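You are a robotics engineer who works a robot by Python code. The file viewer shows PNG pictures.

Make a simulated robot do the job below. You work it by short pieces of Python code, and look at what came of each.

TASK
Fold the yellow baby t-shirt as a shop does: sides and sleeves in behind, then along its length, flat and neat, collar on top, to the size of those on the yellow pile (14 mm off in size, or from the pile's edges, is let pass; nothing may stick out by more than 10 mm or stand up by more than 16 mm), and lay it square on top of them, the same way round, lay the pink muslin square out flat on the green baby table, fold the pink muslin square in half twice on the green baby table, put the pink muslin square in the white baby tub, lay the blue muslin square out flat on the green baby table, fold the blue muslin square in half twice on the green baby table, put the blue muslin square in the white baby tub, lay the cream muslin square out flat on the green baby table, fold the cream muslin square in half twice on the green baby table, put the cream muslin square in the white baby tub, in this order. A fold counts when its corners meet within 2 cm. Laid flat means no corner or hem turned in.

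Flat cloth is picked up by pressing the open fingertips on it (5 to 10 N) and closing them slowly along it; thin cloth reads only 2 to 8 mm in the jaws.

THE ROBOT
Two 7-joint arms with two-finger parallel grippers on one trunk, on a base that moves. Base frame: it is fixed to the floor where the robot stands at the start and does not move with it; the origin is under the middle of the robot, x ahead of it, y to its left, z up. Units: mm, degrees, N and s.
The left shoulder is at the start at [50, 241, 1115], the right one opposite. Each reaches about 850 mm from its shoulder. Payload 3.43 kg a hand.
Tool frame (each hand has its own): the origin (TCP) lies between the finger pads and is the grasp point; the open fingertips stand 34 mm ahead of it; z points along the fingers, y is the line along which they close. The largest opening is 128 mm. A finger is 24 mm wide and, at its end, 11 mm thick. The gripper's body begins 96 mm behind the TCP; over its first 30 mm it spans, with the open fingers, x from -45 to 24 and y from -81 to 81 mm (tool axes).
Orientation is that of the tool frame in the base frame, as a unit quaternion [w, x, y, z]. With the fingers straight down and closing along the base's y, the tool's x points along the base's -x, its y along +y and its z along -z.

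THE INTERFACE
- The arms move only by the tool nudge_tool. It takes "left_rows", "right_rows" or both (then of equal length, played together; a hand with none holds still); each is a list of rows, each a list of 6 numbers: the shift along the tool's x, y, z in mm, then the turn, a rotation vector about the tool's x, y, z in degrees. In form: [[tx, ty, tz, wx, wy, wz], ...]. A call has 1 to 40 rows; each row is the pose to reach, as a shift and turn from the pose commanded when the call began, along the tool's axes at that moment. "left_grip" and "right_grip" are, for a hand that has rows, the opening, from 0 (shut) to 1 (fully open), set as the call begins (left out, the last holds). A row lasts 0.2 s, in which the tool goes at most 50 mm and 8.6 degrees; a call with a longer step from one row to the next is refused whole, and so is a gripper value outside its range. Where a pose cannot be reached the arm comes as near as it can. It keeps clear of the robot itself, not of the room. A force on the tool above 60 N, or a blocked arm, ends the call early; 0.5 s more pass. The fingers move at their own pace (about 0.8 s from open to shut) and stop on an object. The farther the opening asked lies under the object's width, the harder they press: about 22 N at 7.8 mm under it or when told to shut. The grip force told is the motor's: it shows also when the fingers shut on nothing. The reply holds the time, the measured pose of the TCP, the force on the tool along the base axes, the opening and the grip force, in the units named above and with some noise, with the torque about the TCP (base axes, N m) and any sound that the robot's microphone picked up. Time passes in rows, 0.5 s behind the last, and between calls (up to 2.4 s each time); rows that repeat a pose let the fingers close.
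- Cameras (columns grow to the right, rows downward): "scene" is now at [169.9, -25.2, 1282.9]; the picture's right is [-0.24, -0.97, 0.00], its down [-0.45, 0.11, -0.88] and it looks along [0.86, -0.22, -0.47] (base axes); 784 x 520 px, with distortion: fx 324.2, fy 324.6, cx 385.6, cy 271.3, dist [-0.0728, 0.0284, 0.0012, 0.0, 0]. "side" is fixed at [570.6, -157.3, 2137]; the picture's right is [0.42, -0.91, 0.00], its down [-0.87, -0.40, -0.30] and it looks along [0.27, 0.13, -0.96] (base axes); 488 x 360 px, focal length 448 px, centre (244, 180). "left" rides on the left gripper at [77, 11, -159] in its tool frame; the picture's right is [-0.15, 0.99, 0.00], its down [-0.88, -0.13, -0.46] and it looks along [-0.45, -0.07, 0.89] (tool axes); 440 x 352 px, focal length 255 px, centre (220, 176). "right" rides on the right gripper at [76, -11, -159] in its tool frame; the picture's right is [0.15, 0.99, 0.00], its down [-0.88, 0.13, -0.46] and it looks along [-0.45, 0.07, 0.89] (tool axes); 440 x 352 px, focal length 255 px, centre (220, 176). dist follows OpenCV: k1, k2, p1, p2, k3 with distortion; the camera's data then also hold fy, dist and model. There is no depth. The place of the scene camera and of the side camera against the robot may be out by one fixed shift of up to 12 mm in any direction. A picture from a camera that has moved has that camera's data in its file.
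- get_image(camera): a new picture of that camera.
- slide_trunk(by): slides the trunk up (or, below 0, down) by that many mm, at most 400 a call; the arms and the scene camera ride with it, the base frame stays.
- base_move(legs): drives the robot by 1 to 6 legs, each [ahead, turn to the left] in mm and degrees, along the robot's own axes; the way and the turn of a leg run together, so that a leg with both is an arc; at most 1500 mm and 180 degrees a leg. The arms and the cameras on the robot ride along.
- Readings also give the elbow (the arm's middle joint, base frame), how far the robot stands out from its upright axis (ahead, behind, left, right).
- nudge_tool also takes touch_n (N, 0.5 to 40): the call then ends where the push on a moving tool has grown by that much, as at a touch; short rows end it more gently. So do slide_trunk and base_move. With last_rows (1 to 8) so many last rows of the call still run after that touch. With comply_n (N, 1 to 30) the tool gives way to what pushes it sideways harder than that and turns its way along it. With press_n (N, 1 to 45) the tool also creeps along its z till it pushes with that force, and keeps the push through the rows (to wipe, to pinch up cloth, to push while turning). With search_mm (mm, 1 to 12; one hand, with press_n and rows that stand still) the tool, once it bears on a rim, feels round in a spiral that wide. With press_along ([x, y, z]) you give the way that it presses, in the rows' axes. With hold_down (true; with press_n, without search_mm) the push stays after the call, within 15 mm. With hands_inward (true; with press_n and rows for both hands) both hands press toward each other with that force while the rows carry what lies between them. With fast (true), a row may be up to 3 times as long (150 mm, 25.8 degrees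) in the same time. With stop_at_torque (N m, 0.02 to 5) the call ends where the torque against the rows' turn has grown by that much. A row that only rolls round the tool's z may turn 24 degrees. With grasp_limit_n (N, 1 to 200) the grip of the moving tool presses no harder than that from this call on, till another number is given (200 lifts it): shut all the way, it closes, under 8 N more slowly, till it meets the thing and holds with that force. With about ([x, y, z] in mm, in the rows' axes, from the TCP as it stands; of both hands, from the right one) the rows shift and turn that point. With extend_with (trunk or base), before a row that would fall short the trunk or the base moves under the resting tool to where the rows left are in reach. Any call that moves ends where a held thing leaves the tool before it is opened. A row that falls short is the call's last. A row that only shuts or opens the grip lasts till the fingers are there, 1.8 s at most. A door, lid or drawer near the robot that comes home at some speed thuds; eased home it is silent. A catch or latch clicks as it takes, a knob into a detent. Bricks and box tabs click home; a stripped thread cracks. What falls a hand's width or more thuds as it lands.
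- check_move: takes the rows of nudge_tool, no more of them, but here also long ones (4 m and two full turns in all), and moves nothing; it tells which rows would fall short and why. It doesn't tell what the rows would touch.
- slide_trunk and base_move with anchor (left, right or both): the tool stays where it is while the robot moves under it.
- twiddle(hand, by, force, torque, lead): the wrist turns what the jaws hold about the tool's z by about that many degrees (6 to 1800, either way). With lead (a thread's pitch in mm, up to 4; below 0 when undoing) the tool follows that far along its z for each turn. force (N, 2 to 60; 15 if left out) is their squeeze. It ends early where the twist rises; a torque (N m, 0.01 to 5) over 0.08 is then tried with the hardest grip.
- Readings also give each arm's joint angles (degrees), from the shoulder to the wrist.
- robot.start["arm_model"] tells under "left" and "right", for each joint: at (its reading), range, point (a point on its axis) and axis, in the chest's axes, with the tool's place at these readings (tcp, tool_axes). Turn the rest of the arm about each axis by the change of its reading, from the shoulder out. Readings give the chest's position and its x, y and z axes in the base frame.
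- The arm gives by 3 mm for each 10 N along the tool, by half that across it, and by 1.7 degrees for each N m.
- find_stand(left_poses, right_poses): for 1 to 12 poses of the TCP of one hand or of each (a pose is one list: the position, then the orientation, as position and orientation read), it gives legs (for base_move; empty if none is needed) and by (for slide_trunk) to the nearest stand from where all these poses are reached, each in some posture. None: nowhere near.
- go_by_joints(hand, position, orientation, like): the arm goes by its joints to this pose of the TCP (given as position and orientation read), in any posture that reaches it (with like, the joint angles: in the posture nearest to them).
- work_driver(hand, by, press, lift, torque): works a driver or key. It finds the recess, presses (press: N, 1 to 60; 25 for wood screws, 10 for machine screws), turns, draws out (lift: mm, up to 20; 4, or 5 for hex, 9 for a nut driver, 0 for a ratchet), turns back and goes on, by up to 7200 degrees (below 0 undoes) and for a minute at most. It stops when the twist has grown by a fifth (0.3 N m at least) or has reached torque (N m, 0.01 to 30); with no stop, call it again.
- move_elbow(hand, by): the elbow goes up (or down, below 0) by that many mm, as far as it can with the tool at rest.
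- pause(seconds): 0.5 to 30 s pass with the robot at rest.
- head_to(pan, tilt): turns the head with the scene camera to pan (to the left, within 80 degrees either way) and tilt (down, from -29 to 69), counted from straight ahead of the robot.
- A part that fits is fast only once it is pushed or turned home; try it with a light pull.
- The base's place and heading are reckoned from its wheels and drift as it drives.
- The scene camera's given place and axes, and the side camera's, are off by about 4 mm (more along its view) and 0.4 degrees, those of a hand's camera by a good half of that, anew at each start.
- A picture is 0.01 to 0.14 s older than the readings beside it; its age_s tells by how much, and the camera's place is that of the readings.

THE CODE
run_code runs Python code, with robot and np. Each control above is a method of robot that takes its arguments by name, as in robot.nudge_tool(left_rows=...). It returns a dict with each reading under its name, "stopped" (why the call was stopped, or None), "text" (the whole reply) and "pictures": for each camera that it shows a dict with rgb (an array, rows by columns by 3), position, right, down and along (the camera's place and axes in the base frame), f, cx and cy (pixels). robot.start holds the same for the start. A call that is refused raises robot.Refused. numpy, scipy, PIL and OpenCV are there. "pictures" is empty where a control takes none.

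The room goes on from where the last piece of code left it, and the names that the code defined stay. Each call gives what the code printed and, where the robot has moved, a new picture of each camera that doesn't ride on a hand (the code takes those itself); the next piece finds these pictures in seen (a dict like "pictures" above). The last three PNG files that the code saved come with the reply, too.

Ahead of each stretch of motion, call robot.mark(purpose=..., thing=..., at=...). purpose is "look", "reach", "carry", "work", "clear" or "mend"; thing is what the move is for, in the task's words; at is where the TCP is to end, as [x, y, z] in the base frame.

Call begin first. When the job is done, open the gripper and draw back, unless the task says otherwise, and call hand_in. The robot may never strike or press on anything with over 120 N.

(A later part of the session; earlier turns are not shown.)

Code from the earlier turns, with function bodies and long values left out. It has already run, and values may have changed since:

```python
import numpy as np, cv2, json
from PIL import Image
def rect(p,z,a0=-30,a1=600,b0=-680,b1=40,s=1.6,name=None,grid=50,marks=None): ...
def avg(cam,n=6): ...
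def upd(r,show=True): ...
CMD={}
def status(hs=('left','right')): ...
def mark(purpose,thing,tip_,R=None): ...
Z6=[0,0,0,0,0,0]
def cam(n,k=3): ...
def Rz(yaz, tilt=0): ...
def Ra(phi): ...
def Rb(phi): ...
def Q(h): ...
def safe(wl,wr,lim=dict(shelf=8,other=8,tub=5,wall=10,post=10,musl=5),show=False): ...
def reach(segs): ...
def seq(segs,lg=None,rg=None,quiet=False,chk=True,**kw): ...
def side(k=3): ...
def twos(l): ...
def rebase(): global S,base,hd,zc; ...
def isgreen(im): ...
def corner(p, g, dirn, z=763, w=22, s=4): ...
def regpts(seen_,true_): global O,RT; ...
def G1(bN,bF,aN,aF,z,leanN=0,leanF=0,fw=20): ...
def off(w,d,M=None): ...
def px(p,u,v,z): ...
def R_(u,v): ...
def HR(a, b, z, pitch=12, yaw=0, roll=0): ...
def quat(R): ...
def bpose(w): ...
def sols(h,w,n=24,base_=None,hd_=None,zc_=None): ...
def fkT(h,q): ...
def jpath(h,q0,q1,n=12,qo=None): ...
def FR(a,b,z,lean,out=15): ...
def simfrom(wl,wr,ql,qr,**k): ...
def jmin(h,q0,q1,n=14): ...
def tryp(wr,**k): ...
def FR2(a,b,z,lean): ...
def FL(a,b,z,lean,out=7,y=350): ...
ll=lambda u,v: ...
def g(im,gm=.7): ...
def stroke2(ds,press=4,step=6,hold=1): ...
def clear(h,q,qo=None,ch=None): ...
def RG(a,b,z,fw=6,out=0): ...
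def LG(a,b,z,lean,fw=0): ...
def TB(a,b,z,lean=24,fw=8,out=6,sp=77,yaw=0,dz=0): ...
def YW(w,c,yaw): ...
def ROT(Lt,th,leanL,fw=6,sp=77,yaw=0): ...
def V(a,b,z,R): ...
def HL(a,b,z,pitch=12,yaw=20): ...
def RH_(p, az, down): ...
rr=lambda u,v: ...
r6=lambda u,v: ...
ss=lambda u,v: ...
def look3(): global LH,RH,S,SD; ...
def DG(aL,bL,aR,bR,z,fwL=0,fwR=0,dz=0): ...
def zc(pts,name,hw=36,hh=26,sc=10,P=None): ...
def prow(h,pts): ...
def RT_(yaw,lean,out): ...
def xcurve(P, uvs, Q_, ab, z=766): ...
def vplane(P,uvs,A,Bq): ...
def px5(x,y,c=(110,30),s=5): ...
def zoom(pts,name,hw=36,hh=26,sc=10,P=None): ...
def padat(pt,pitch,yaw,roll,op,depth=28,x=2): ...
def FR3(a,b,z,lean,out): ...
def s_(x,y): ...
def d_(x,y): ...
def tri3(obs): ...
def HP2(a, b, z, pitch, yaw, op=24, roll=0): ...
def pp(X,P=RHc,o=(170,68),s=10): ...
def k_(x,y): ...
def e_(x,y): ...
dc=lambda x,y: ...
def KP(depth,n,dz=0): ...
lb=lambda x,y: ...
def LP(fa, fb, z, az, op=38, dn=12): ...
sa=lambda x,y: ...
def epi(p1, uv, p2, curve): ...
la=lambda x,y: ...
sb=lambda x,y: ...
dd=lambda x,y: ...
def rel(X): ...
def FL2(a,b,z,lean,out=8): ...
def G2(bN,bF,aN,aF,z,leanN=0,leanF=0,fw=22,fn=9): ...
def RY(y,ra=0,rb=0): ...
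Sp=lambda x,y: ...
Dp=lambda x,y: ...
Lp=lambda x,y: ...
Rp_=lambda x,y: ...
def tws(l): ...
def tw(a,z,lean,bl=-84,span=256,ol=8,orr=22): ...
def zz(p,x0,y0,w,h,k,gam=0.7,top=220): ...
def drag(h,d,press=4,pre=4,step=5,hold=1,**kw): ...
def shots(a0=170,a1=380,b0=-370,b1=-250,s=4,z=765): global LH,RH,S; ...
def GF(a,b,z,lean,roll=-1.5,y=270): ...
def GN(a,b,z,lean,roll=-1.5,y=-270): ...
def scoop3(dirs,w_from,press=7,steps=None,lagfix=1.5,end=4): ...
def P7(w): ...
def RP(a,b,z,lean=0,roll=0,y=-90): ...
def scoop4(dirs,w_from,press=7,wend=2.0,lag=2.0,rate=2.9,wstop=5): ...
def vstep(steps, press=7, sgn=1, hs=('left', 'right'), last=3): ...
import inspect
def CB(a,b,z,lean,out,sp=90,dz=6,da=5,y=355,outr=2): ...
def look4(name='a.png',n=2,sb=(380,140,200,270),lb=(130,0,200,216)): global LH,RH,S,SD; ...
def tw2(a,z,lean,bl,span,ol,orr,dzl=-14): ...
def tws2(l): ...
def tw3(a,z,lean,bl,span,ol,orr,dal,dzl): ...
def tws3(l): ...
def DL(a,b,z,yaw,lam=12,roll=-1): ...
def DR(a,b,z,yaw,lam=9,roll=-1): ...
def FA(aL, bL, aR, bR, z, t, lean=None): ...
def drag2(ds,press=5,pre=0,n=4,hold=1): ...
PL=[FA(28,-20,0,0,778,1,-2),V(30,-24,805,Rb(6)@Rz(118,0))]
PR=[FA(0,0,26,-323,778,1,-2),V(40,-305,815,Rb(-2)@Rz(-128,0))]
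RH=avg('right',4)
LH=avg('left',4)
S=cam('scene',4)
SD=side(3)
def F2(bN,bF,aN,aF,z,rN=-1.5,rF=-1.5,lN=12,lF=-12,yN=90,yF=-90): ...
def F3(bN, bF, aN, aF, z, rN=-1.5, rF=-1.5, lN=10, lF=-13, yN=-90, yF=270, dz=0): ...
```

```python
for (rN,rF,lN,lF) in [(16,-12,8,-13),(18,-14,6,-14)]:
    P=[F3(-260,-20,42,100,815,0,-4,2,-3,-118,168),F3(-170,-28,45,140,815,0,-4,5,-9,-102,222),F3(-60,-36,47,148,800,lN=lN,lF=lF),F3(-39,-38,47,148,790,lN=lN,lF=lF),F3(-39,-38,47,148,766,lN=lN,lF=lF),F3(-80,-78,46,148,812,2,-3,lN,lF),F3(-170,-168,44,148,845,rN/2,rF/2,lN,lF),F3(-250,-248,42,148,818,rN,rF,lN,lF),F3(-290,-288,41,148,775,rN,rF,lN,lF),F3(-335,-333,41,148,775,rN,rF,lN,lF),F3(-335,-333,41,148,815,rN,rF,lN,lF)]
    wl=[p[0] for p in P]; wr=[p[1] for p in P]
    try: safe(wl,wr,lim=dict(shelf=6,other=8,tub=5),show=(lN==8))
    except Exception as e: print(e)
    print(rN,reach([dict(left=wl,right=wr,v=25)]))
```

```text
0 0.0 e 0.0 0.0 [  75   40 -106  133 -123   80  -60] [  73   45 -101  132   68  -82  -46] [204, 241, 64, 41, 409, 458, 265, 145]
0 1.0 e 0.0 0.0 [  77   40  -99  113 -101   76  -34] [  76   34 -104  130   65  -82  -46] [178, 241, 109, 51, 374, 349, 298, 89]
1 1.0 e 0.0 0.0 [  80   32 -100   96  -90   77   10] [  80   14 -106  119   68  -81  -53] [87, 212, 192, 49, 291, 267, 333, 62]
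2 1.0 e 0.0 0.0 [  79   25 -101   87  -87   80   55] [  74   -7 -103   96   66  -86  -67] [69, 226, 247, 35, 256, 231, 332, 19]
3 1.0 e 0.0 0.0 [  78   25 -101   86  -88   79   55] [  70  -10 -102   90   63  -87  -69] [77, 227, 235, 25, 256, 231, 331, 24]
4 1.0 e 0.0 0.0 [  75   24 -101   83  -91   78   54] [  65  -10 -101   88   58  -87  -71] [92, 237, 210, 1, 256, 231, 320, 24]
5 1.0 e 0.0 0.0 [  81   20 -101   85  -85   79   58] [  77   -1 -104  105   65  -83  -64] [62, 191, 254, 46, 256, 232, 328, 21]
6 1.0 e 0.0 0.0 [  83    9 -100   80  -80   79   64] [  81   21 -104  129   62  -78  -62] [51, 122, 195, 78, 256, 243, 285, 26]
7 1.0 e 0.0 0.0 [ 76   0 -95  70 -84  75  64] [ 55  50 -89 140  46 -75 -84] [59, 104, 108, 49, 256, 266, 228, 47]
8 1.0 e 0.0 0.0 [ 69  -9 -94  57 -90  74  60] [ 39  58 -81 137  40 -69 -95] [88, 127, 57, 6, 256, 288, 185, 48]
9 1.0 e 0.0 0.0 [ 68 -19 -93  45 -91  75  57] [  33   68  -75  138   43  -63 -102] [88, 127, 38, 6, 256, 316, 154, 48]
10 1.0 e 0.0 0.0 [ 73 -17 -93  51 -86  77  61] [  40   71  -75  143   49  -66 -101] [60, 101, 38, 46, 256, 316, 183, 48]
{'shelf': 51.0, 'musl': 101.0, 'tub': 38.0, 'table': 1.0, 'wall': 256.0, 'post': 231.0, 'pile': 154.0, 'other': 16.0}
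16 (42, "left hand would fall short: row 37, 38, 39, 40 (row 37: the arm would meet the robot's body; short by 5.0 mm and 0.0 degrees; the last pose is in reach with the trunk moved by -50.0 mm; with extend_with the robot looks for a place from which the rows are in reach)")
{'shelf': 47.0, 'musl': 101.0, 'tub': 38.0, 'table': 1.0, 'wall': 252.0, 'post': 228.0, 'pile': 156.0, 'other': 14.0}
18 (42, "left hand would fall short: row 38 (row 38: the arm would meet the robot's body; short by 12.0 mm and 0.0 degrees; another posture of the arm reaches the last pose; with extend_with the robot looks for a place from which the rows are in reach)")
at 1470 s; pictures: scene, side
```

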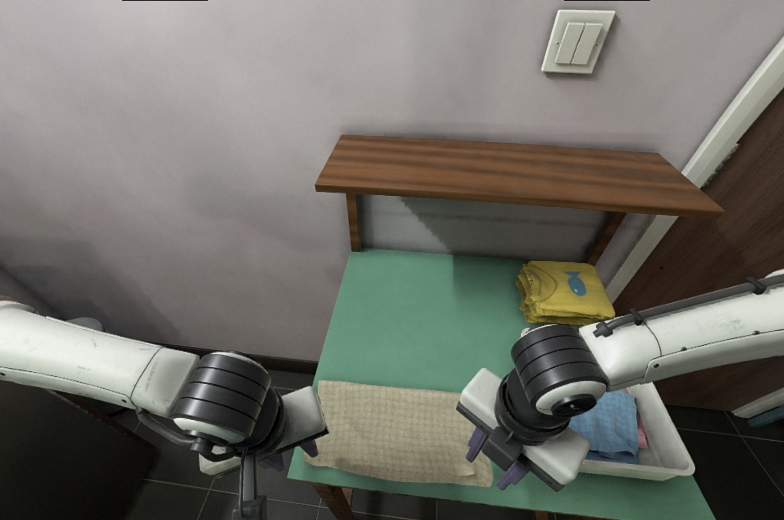

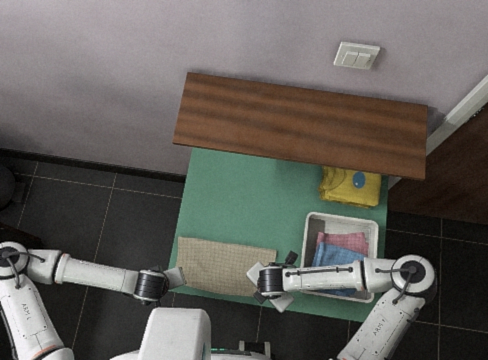

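```python
mark('reach','cream muslin square',(47,-39,765),F3(0,0,0,0,0)[1][1])
P=[F3(-255,-20,42,100,815,0,-4,3,-4,-118,168),F3(-165,-28,45,140,812,0,-4,7,-11,-102,222),F3(-70,-36,47,148,800,lN=10,lF=-14),F3(-39,-38,47,148,788,lN=10,lF=-14)]
wl=[p[0] for p in P]; wr=[p[1] for p in P]
safe(wl,wr,lim=dict(shelf=6,other=8,tub=5))
seq([dict(left=wl,right=wr,v=25)],lg=44,rg=44)
RH=avg('right',6); LH=avg('left',6); S=cam('scene',4)
Image.fromarray(np.hstack([rect(p,764.5,10,200,-100,10,5.4,grid=10) for p in (LH,RH,S)])).save('a.png')
```

```text
{'shelf': 67.0, 'musl': 207.0, 'tub': 64.0, 'table': 23.0, 'wall': 252.0, 'post': 228.0, 'pile': 265.0, 'other': 24.0}
t 1475.3 rows 26
left tip [148.5 -38.6 788.1] z [-0.24, -0.02, -0.97] w 43.8 gf 0.1 F [ 0.2 -0.1  2.4] q [74.0, 24.0, -96.0, 84.0, -91.0, 83.0, 54.0] el [  35.  197. 1128.]
right tip [ 46.4 -39.4 788.5] z [0.17, -0.03, -0.99] w 43.8 gf 0.1 F [-1.1 -1.7 -0.2] q [82.0, -14.0, -112.0, 91.0, 73.0, -76.0, -63.0] el [  99. -296. 1158.]
at 1475 s; pictures: scene, side, a.png
```

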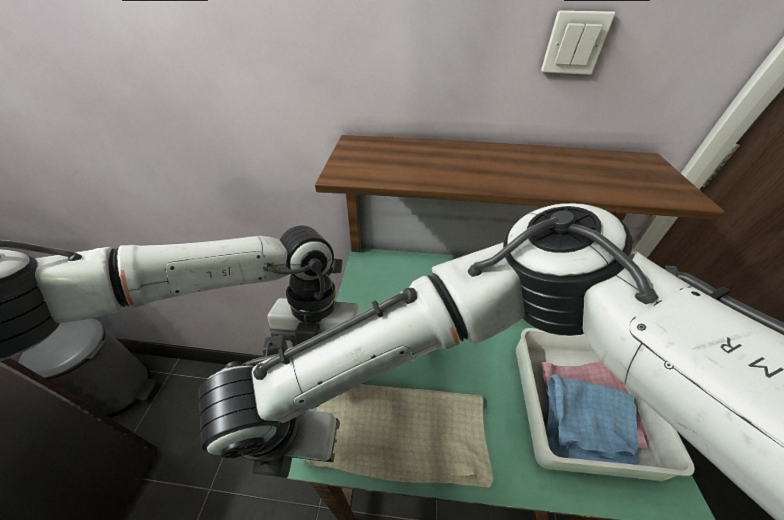

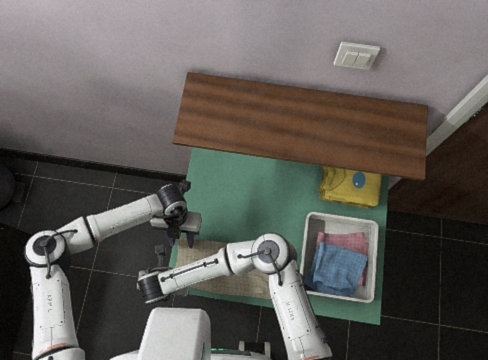

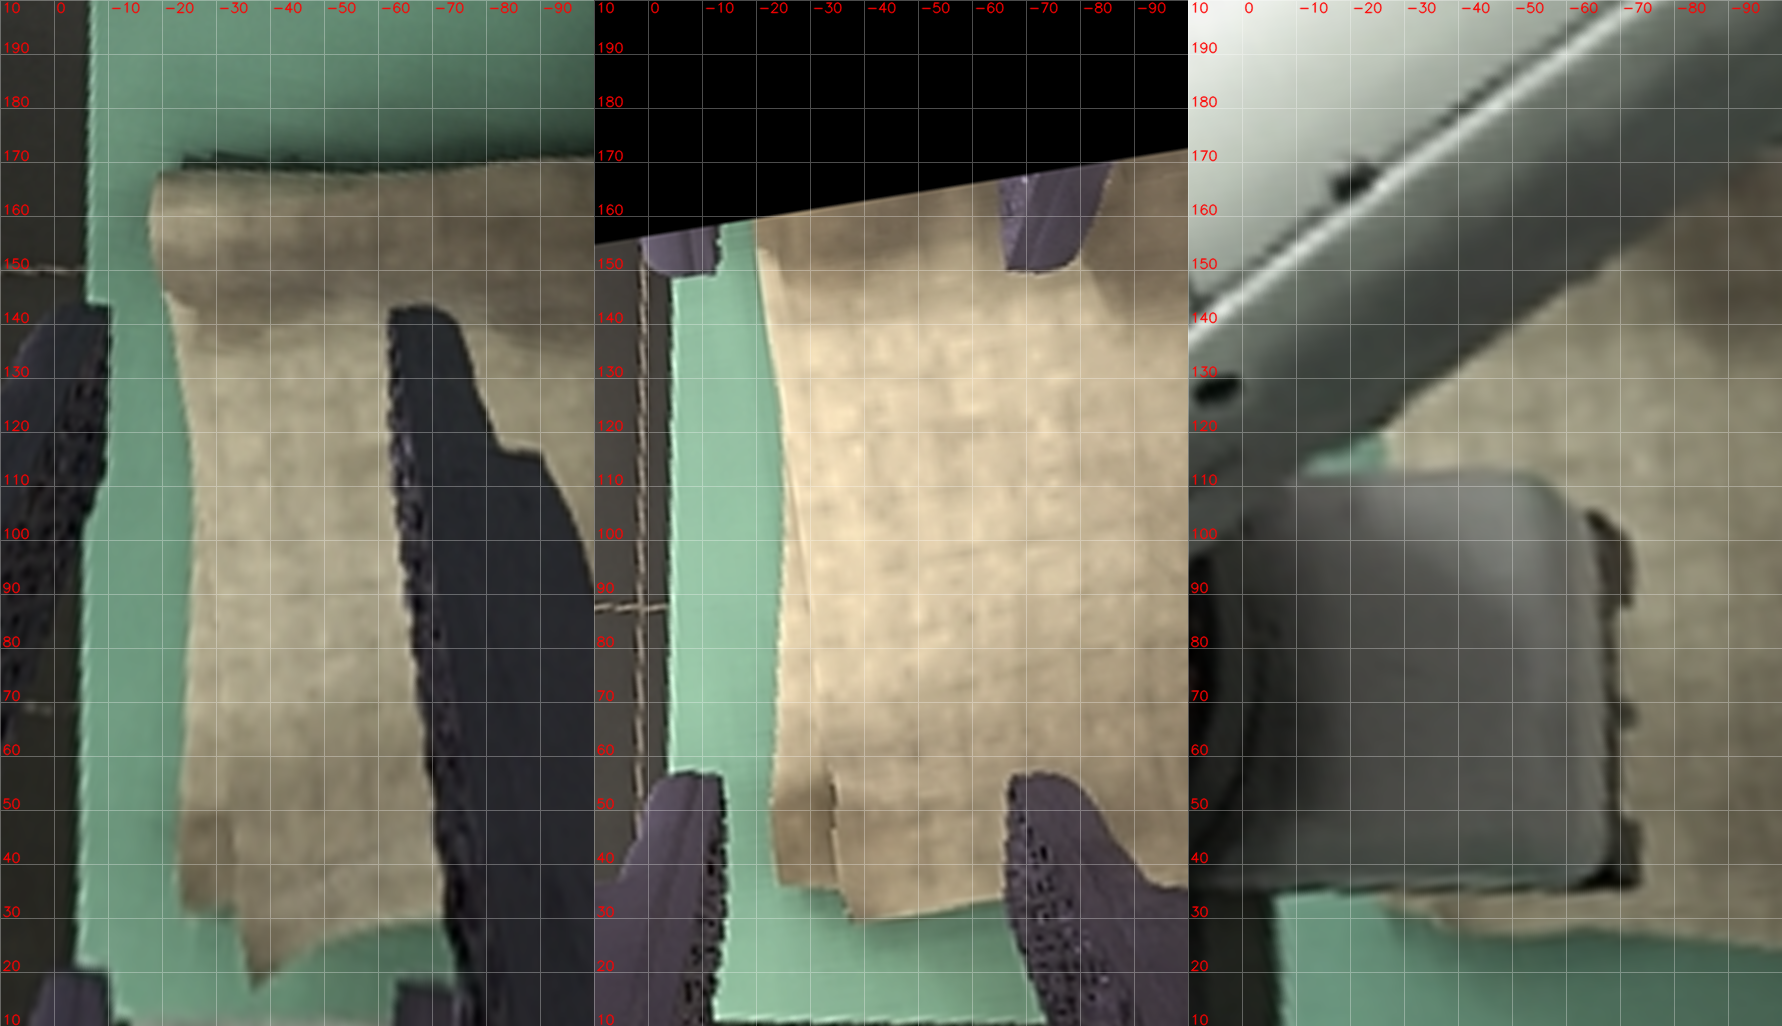

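```python
Pp=F3(-39.5,-37,46,147,766.5,lN=10,lF=-14,dz=0.5)
seq([dict(left=[Pp[0]],right=[Pp[1]],v=9)],quiet=True)
upd(robot.nudge_tool(left_rows=[Z6]*5,right_rows=[Z6]*5,press_n=7)); CMD['left']=CMD['right']=None; status()
scoop3({'left':(0,-1,0),'right':(0,-1,0)},44,press=7)
RH=avg('right',4); LH=avg('left',4)
Image.fromarray(np.hstack([zz(LH,140,50,160,150,5,1.0,220),zz(RH,140,50,160,150,5,1.0,255)])).save('a.png')
```

```text
left tip [146.2 -37.8 763.5] z [-0.24, -0.03, -0.97] w 43.8 gf 0.2 F [ 0.5 -0.4  7.6] q [72.0, 24.0, -98.0, 82.0, -92.0, 80.0, 52.0] el [  32.  193. 1116.]
right tip [ 46.  -39.5 762.7] z [0.17, -0.03, -0.99] w 44.0 gf 0.4 F [-2.7 -1.4  8.9] q [79.0, -15.0, -115.0, 88.0, 70.0, -74.0, -64.0] el [  95. -294. 1142.]
1478.7 37.8 [([146.1, -42.4, 763.5], 37.8), ([45.9, -42.7, 762.8], 37.4)]
1480.0 31.6 [([146.5, -44.8, 763.8], 31.8), ([46.0, -46.6, 763.1], 31.2)]
1480.8 25.4 [([146.1, -48.2, 764.0], 23.6), ([46.0, -50.1, 763.0], 24.4)]
1481.7 19.2 [([146.1, -51.3, 764.0], 18.4), ([46.2, -52.7, 763.0], 18.4)]
1482.5 13.0 [([146.2, -54.8, 764.0], 12.6), ([46.2, -55.7, 763.2], 12.2)]
1483.6 0 [([145.4, -57.5, 764.2], 3.8), ([46.6, -60.1, 763.3], 3.8)]
left tip [145.4 -57.5 764.2] z [-0.25, -0.02, -0.97] w 3.8 gf 7.6 F [-1.5  2.1  9.1] q [72.0, 20.0, -97.0, 80.0, -92.0, 81.0, 54.0] el [  40.  176. 1113.]
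right tip [ 46.6 -60.1 763.3] z [0.18, -0.02, -0.98] w 3.8 gf 3.9 F [-0.9 -1.3  8.8] q [80.0, -11.0, -115.0, 94.0, 68.0, -74.0, -61.0] el [ 103. -311. 1145.]
at 1484 s; pictures: scene, side, a.png
```

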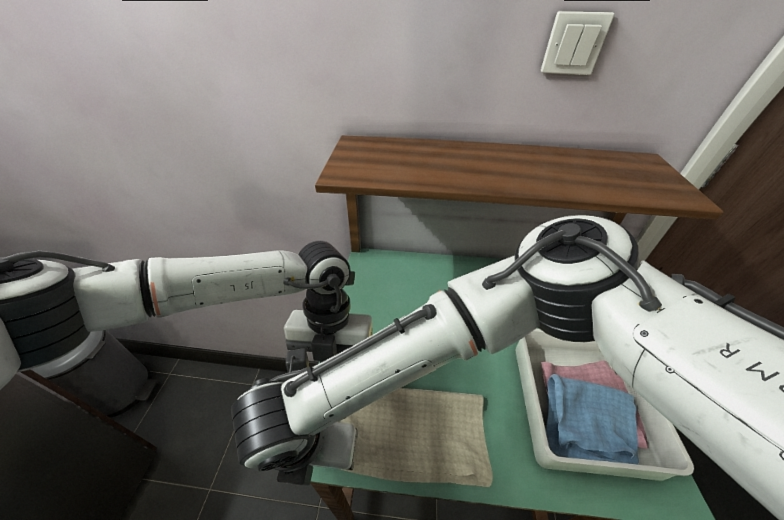

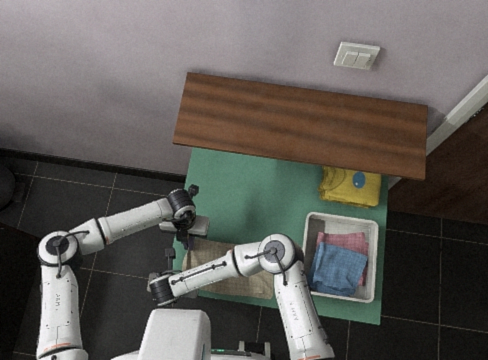

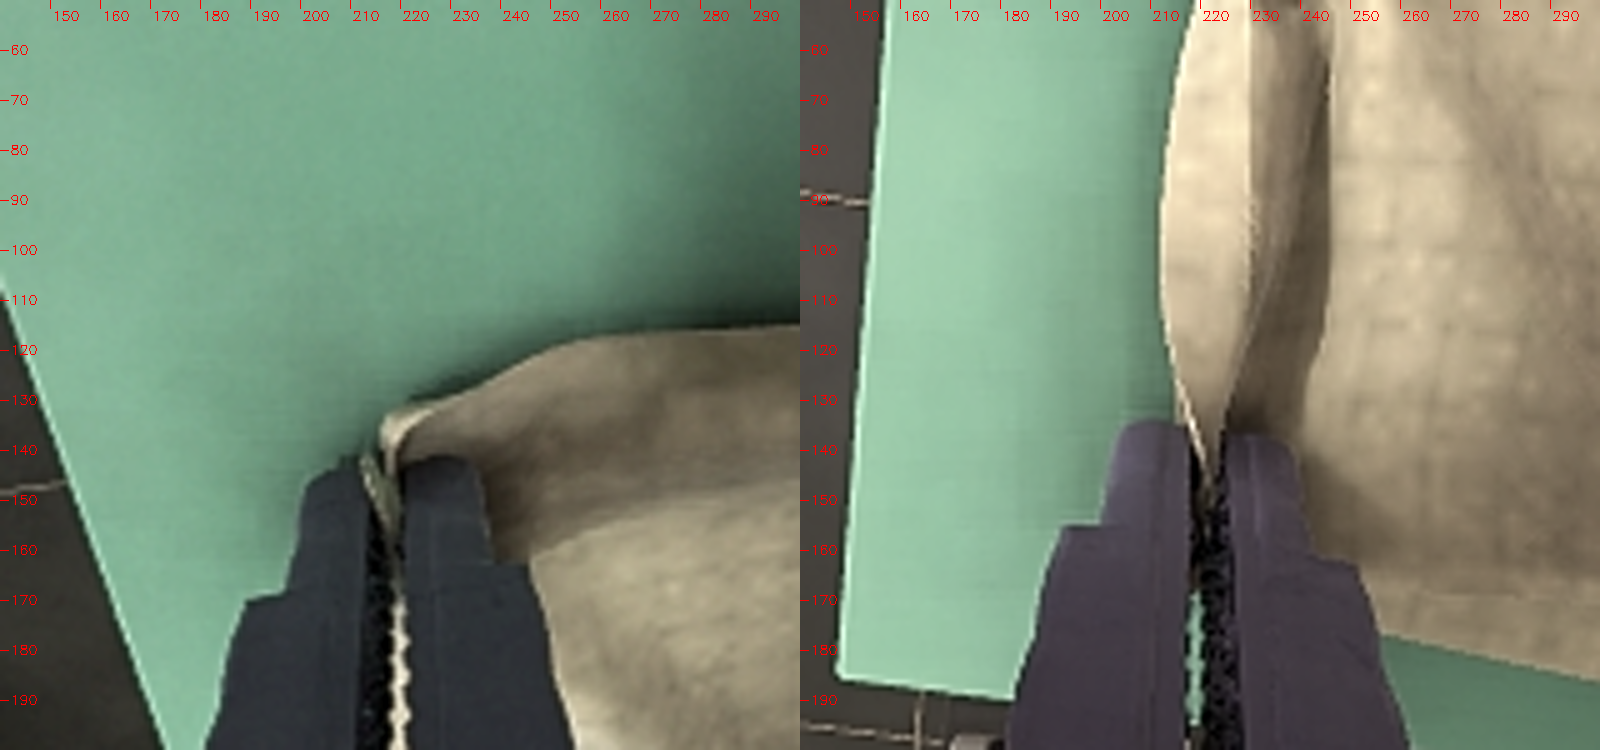

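```python
mark('work','cream muslin square',(41,-290,772),F3(0,0,0,0,0,16,-12)[1][1])
P=[F3(-64,-62,46.5,145.5,778,0,-2,10,-14),F3(-80,-78,46,145.5,800,2,-3,10,-14)]
seq([dict(left=[p[0] for p in P],right=[p[1] for p in P],v=9)])
RH=avg('right',4); LH=avg('left',4); SD=side(3)
Image.fromarray(np.hstack([zz(LH,130,20,180,180,5,1.0,220),zz(RH,130,20,180,180,5,1.0,255)])).save('a.png')
Image.fromarray(zz(SD,150,210,130,90,9,1.0,255)).save('b.png')
```

```text
t 1485.7 rows 8
left tip [145.8 -79.3 800.4] z [-0.24, -0.06, -0.97] w 3.2 gf 6.7 F [-0.   0.9  1.2] q [74.0, 20.0, -95.0, 84.0, -90.0, 83.0, 57.0] el [  44.  178. 1127.]
right tip [ 46.4 -80.8 799.7] z [0.17, 0.03, -0.99] w 3.6 gf 3.9 F [-0.2 -0.3 -1.8] q [84.0, -5.0, -112.0, 104.0, 68.0, -74.0, -59.0] el [ 118. -346. 1168.]
at 1486 s; pictures: scene, side, a.png, b.png
```

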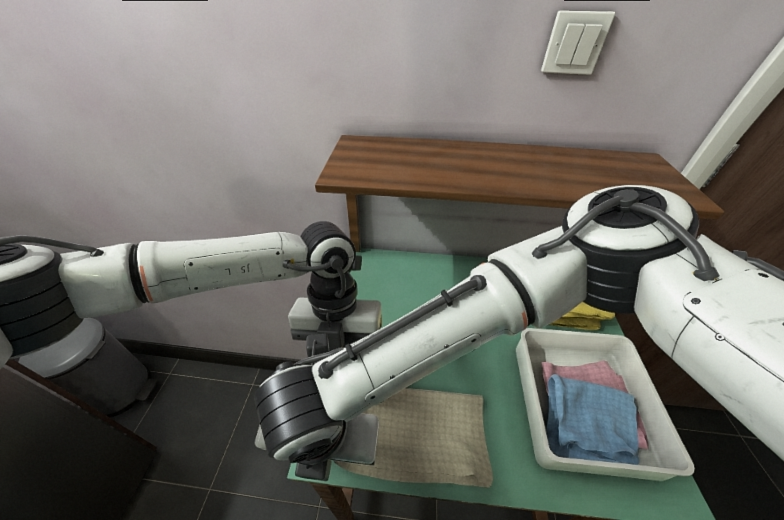

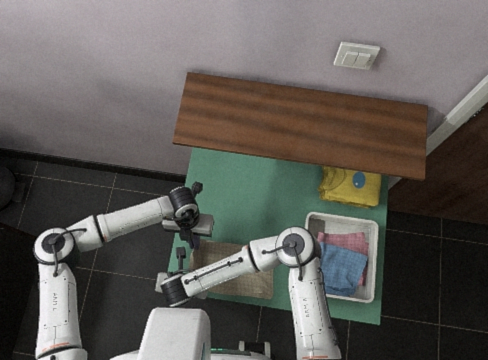

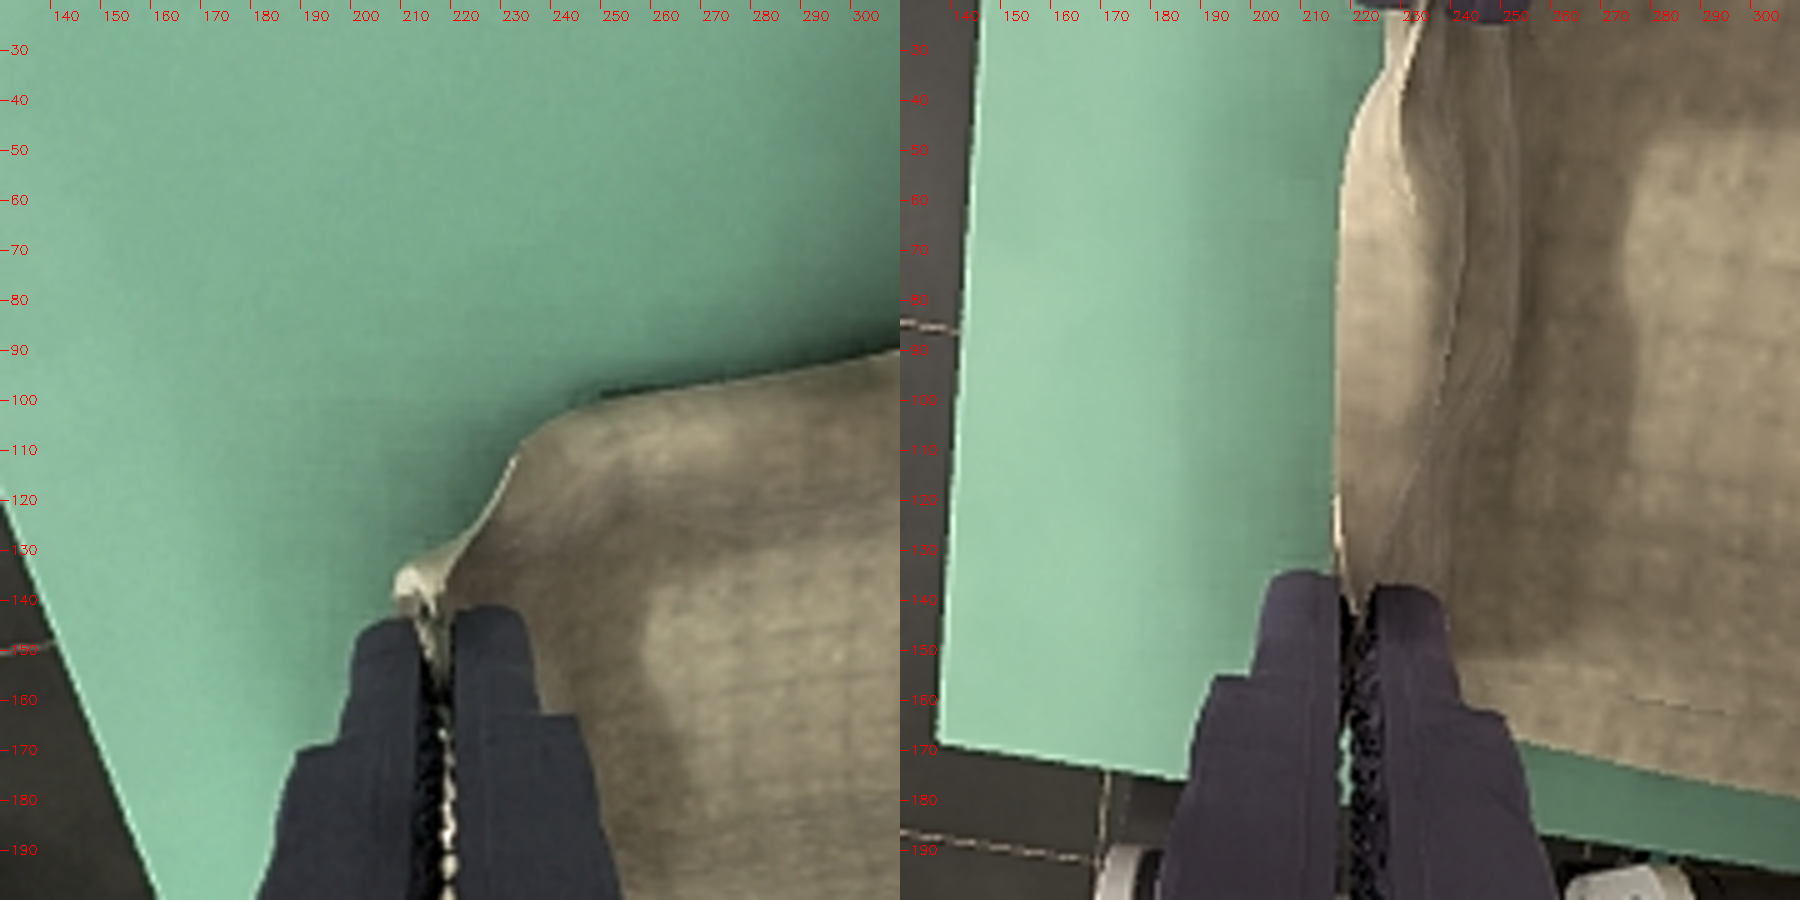

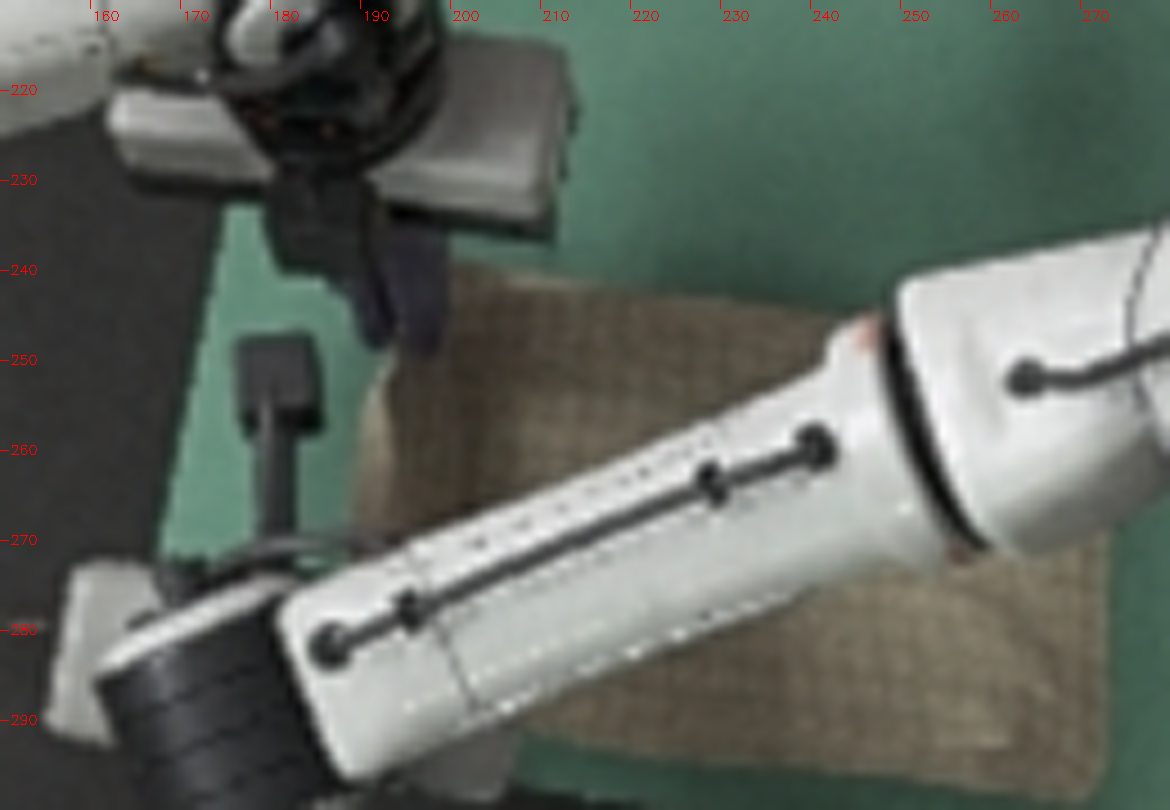

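```python
P=[F3(-120,-118,45,146,832,5,-5,9,-13),F3(-172,-170,44,146,843,9,-8,8,-12),F3(-228,-226,43,146,826,13,-12,7,-11),F3(-262,-260,42,146,796,16,-15,6,-10)]
wl=[p[0] for p in P]; wr=[p[1] for p in P]
safe(wl,wr,lim=dict(shelf=6,other=8,tub=5))
seq([dict(left=wl,right=wr,v=15)])
RH=avg('right',4); LH=avg('left',4); S=cam('scene',4); SD=side(3)
Image.fromarray(np.hstack([zz(LH,110,20,200,180,5,1.0,220),zz(RH,130,0,180,200,5,1.0,255)[:900]])).save('a.png')
Image.fromarray(zz(S,385,375,130,125,8,1.0,255)).save('b.png')
```

```text
{'shelf': 55.0, 'musl': 114.0, 'tub': 83.0, 'table': 27.0, 'wall': 256.0, 'post': 231.0, 'pile': 222.0, 'other': 23.0}
t 1489.6 rows 17
left tip [ 146.4 -259.8  795.7] z [-0.17, -0.26, -0.95] w 3.2 gf 6.2 F [-0.8  1.2  2.5] q [70.0, 1.0, -92.0, 73.0, -93.0, 72.0, 65.0] el [  60.   76. 1101.]
right tip [  42.9 -263.   795. ] z [0.1, 0.27, -0.96] w 3.6 gf 3.2 F [ 0.9 -0.6 -0.3] q [86.0, 45.0, -125.0, 136.0, 46.0, -54.0, -70.0] el [  69. -604. 1179.]
at 1490 s; pictures: scene, side, a.png, b.png
```

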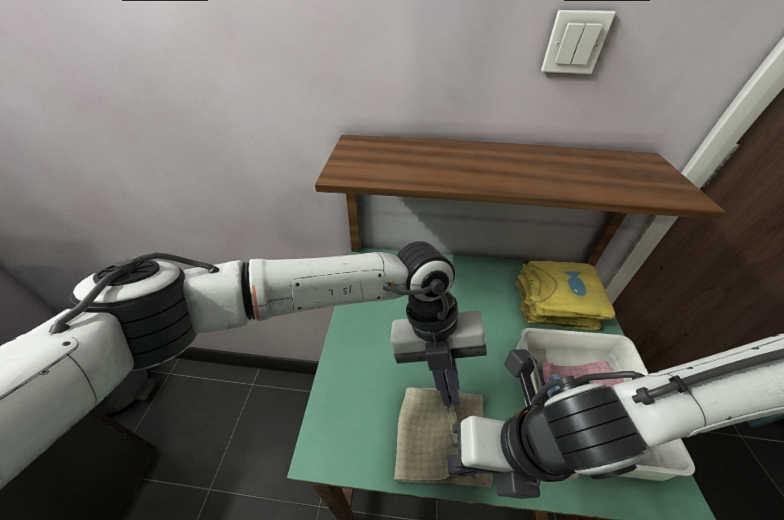

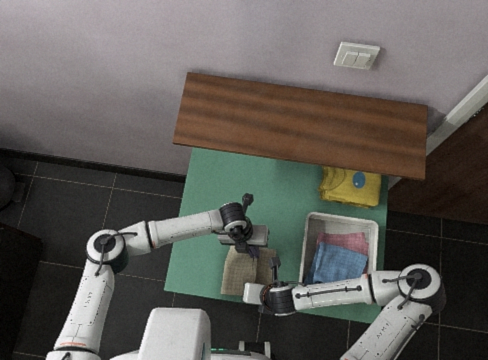

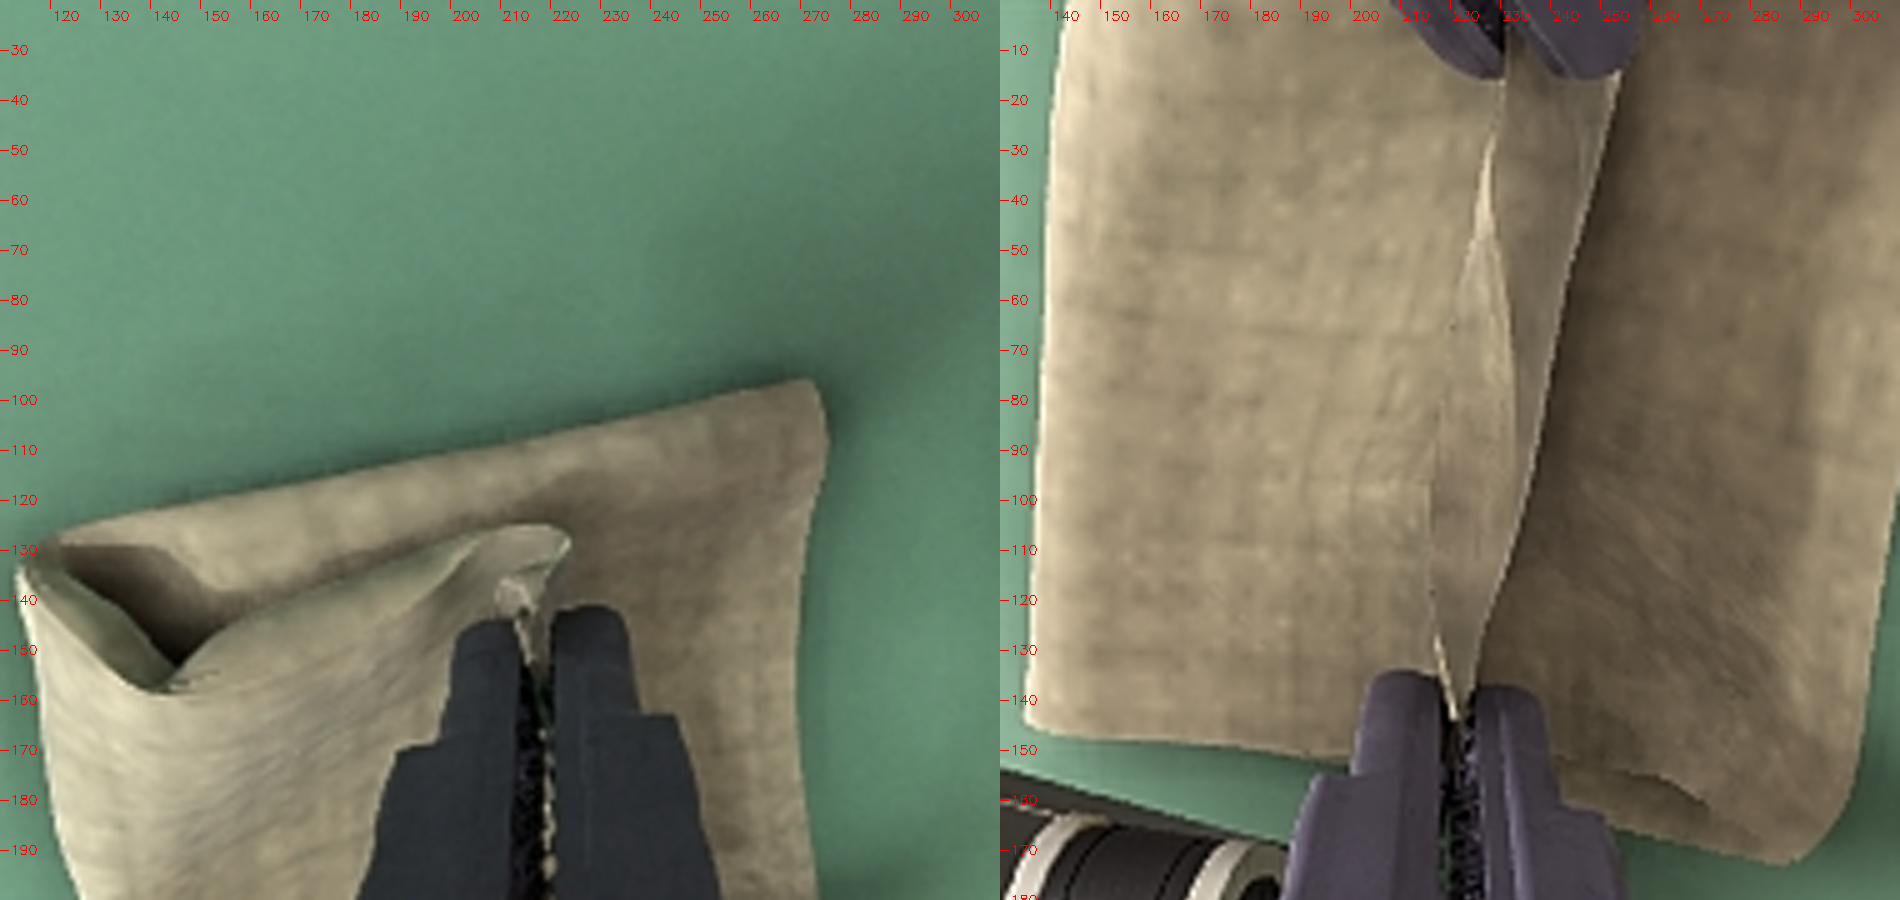

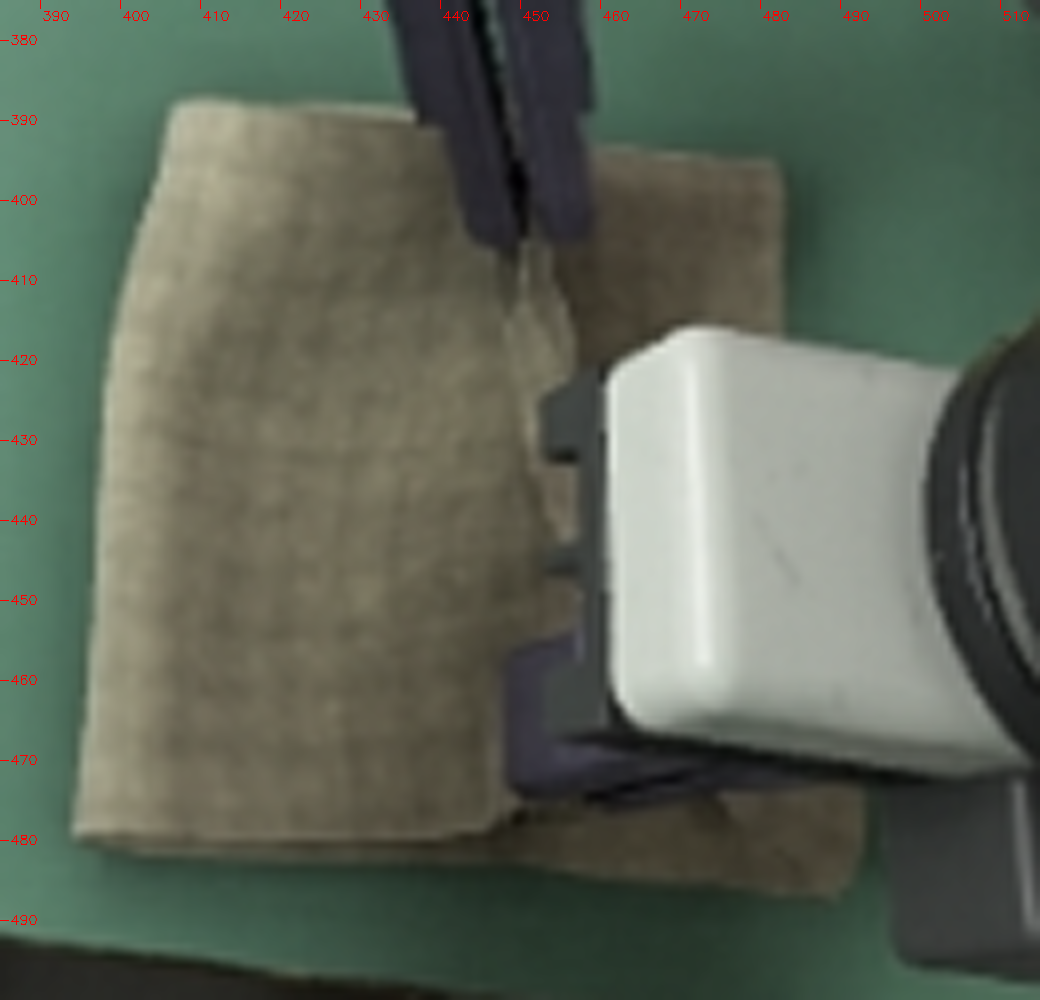

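```python
Pe=F3(-285.5,-281,44,147.5,775,17,-15,6,-10)
seq([dict(left=[Pe[0]],right=[Pe[1]],v=8)],quiet=True)
mark('clear','cream muslin square',(44,-330,800),Pe[1][1])
seq([dict(left=[Pe[0]],right=[Pe[1]],v=8,hold=1)],lg=26,rg=26)
RH=avg('right',4); LH=avg('left',4); S=cam('scene',4); SD=side(3)
Image.fromarray(np.hstack([zz(LH,110,20,200,180,5,1.0,220),zz(RH,130,0,180,200,5,1.0,255)[:900]])).save('a.png')
Image.fromarray(zz(S,385,375,130,125,8,1.0,255)).save('b.png')
```

```text
t 1496.9 rows 4
left tip [ 148.7 -281.1  774.9] z [-0.17, -0.26, -0.95] w 26.4 gf 0.2 F [ 0.1 -0.3  2.1] q [68.0, -4.0, -93.0, 66.0, -94.0, 70.0, 63.0] el [  56.   49. 1092.]
right tip [  43.6 -285.2  775.3] z [0.1, 0.3, -0.95] w 26.4 gf 0.0 F [-0.6 -0.6 -0.2] q [81.0, 52.0, -125.0, 135.0, 43.0, -50.0, -77.0] el [  41. -635. 1164.]
at 1497 s; pictures: scene, side, a.png, b.png
```

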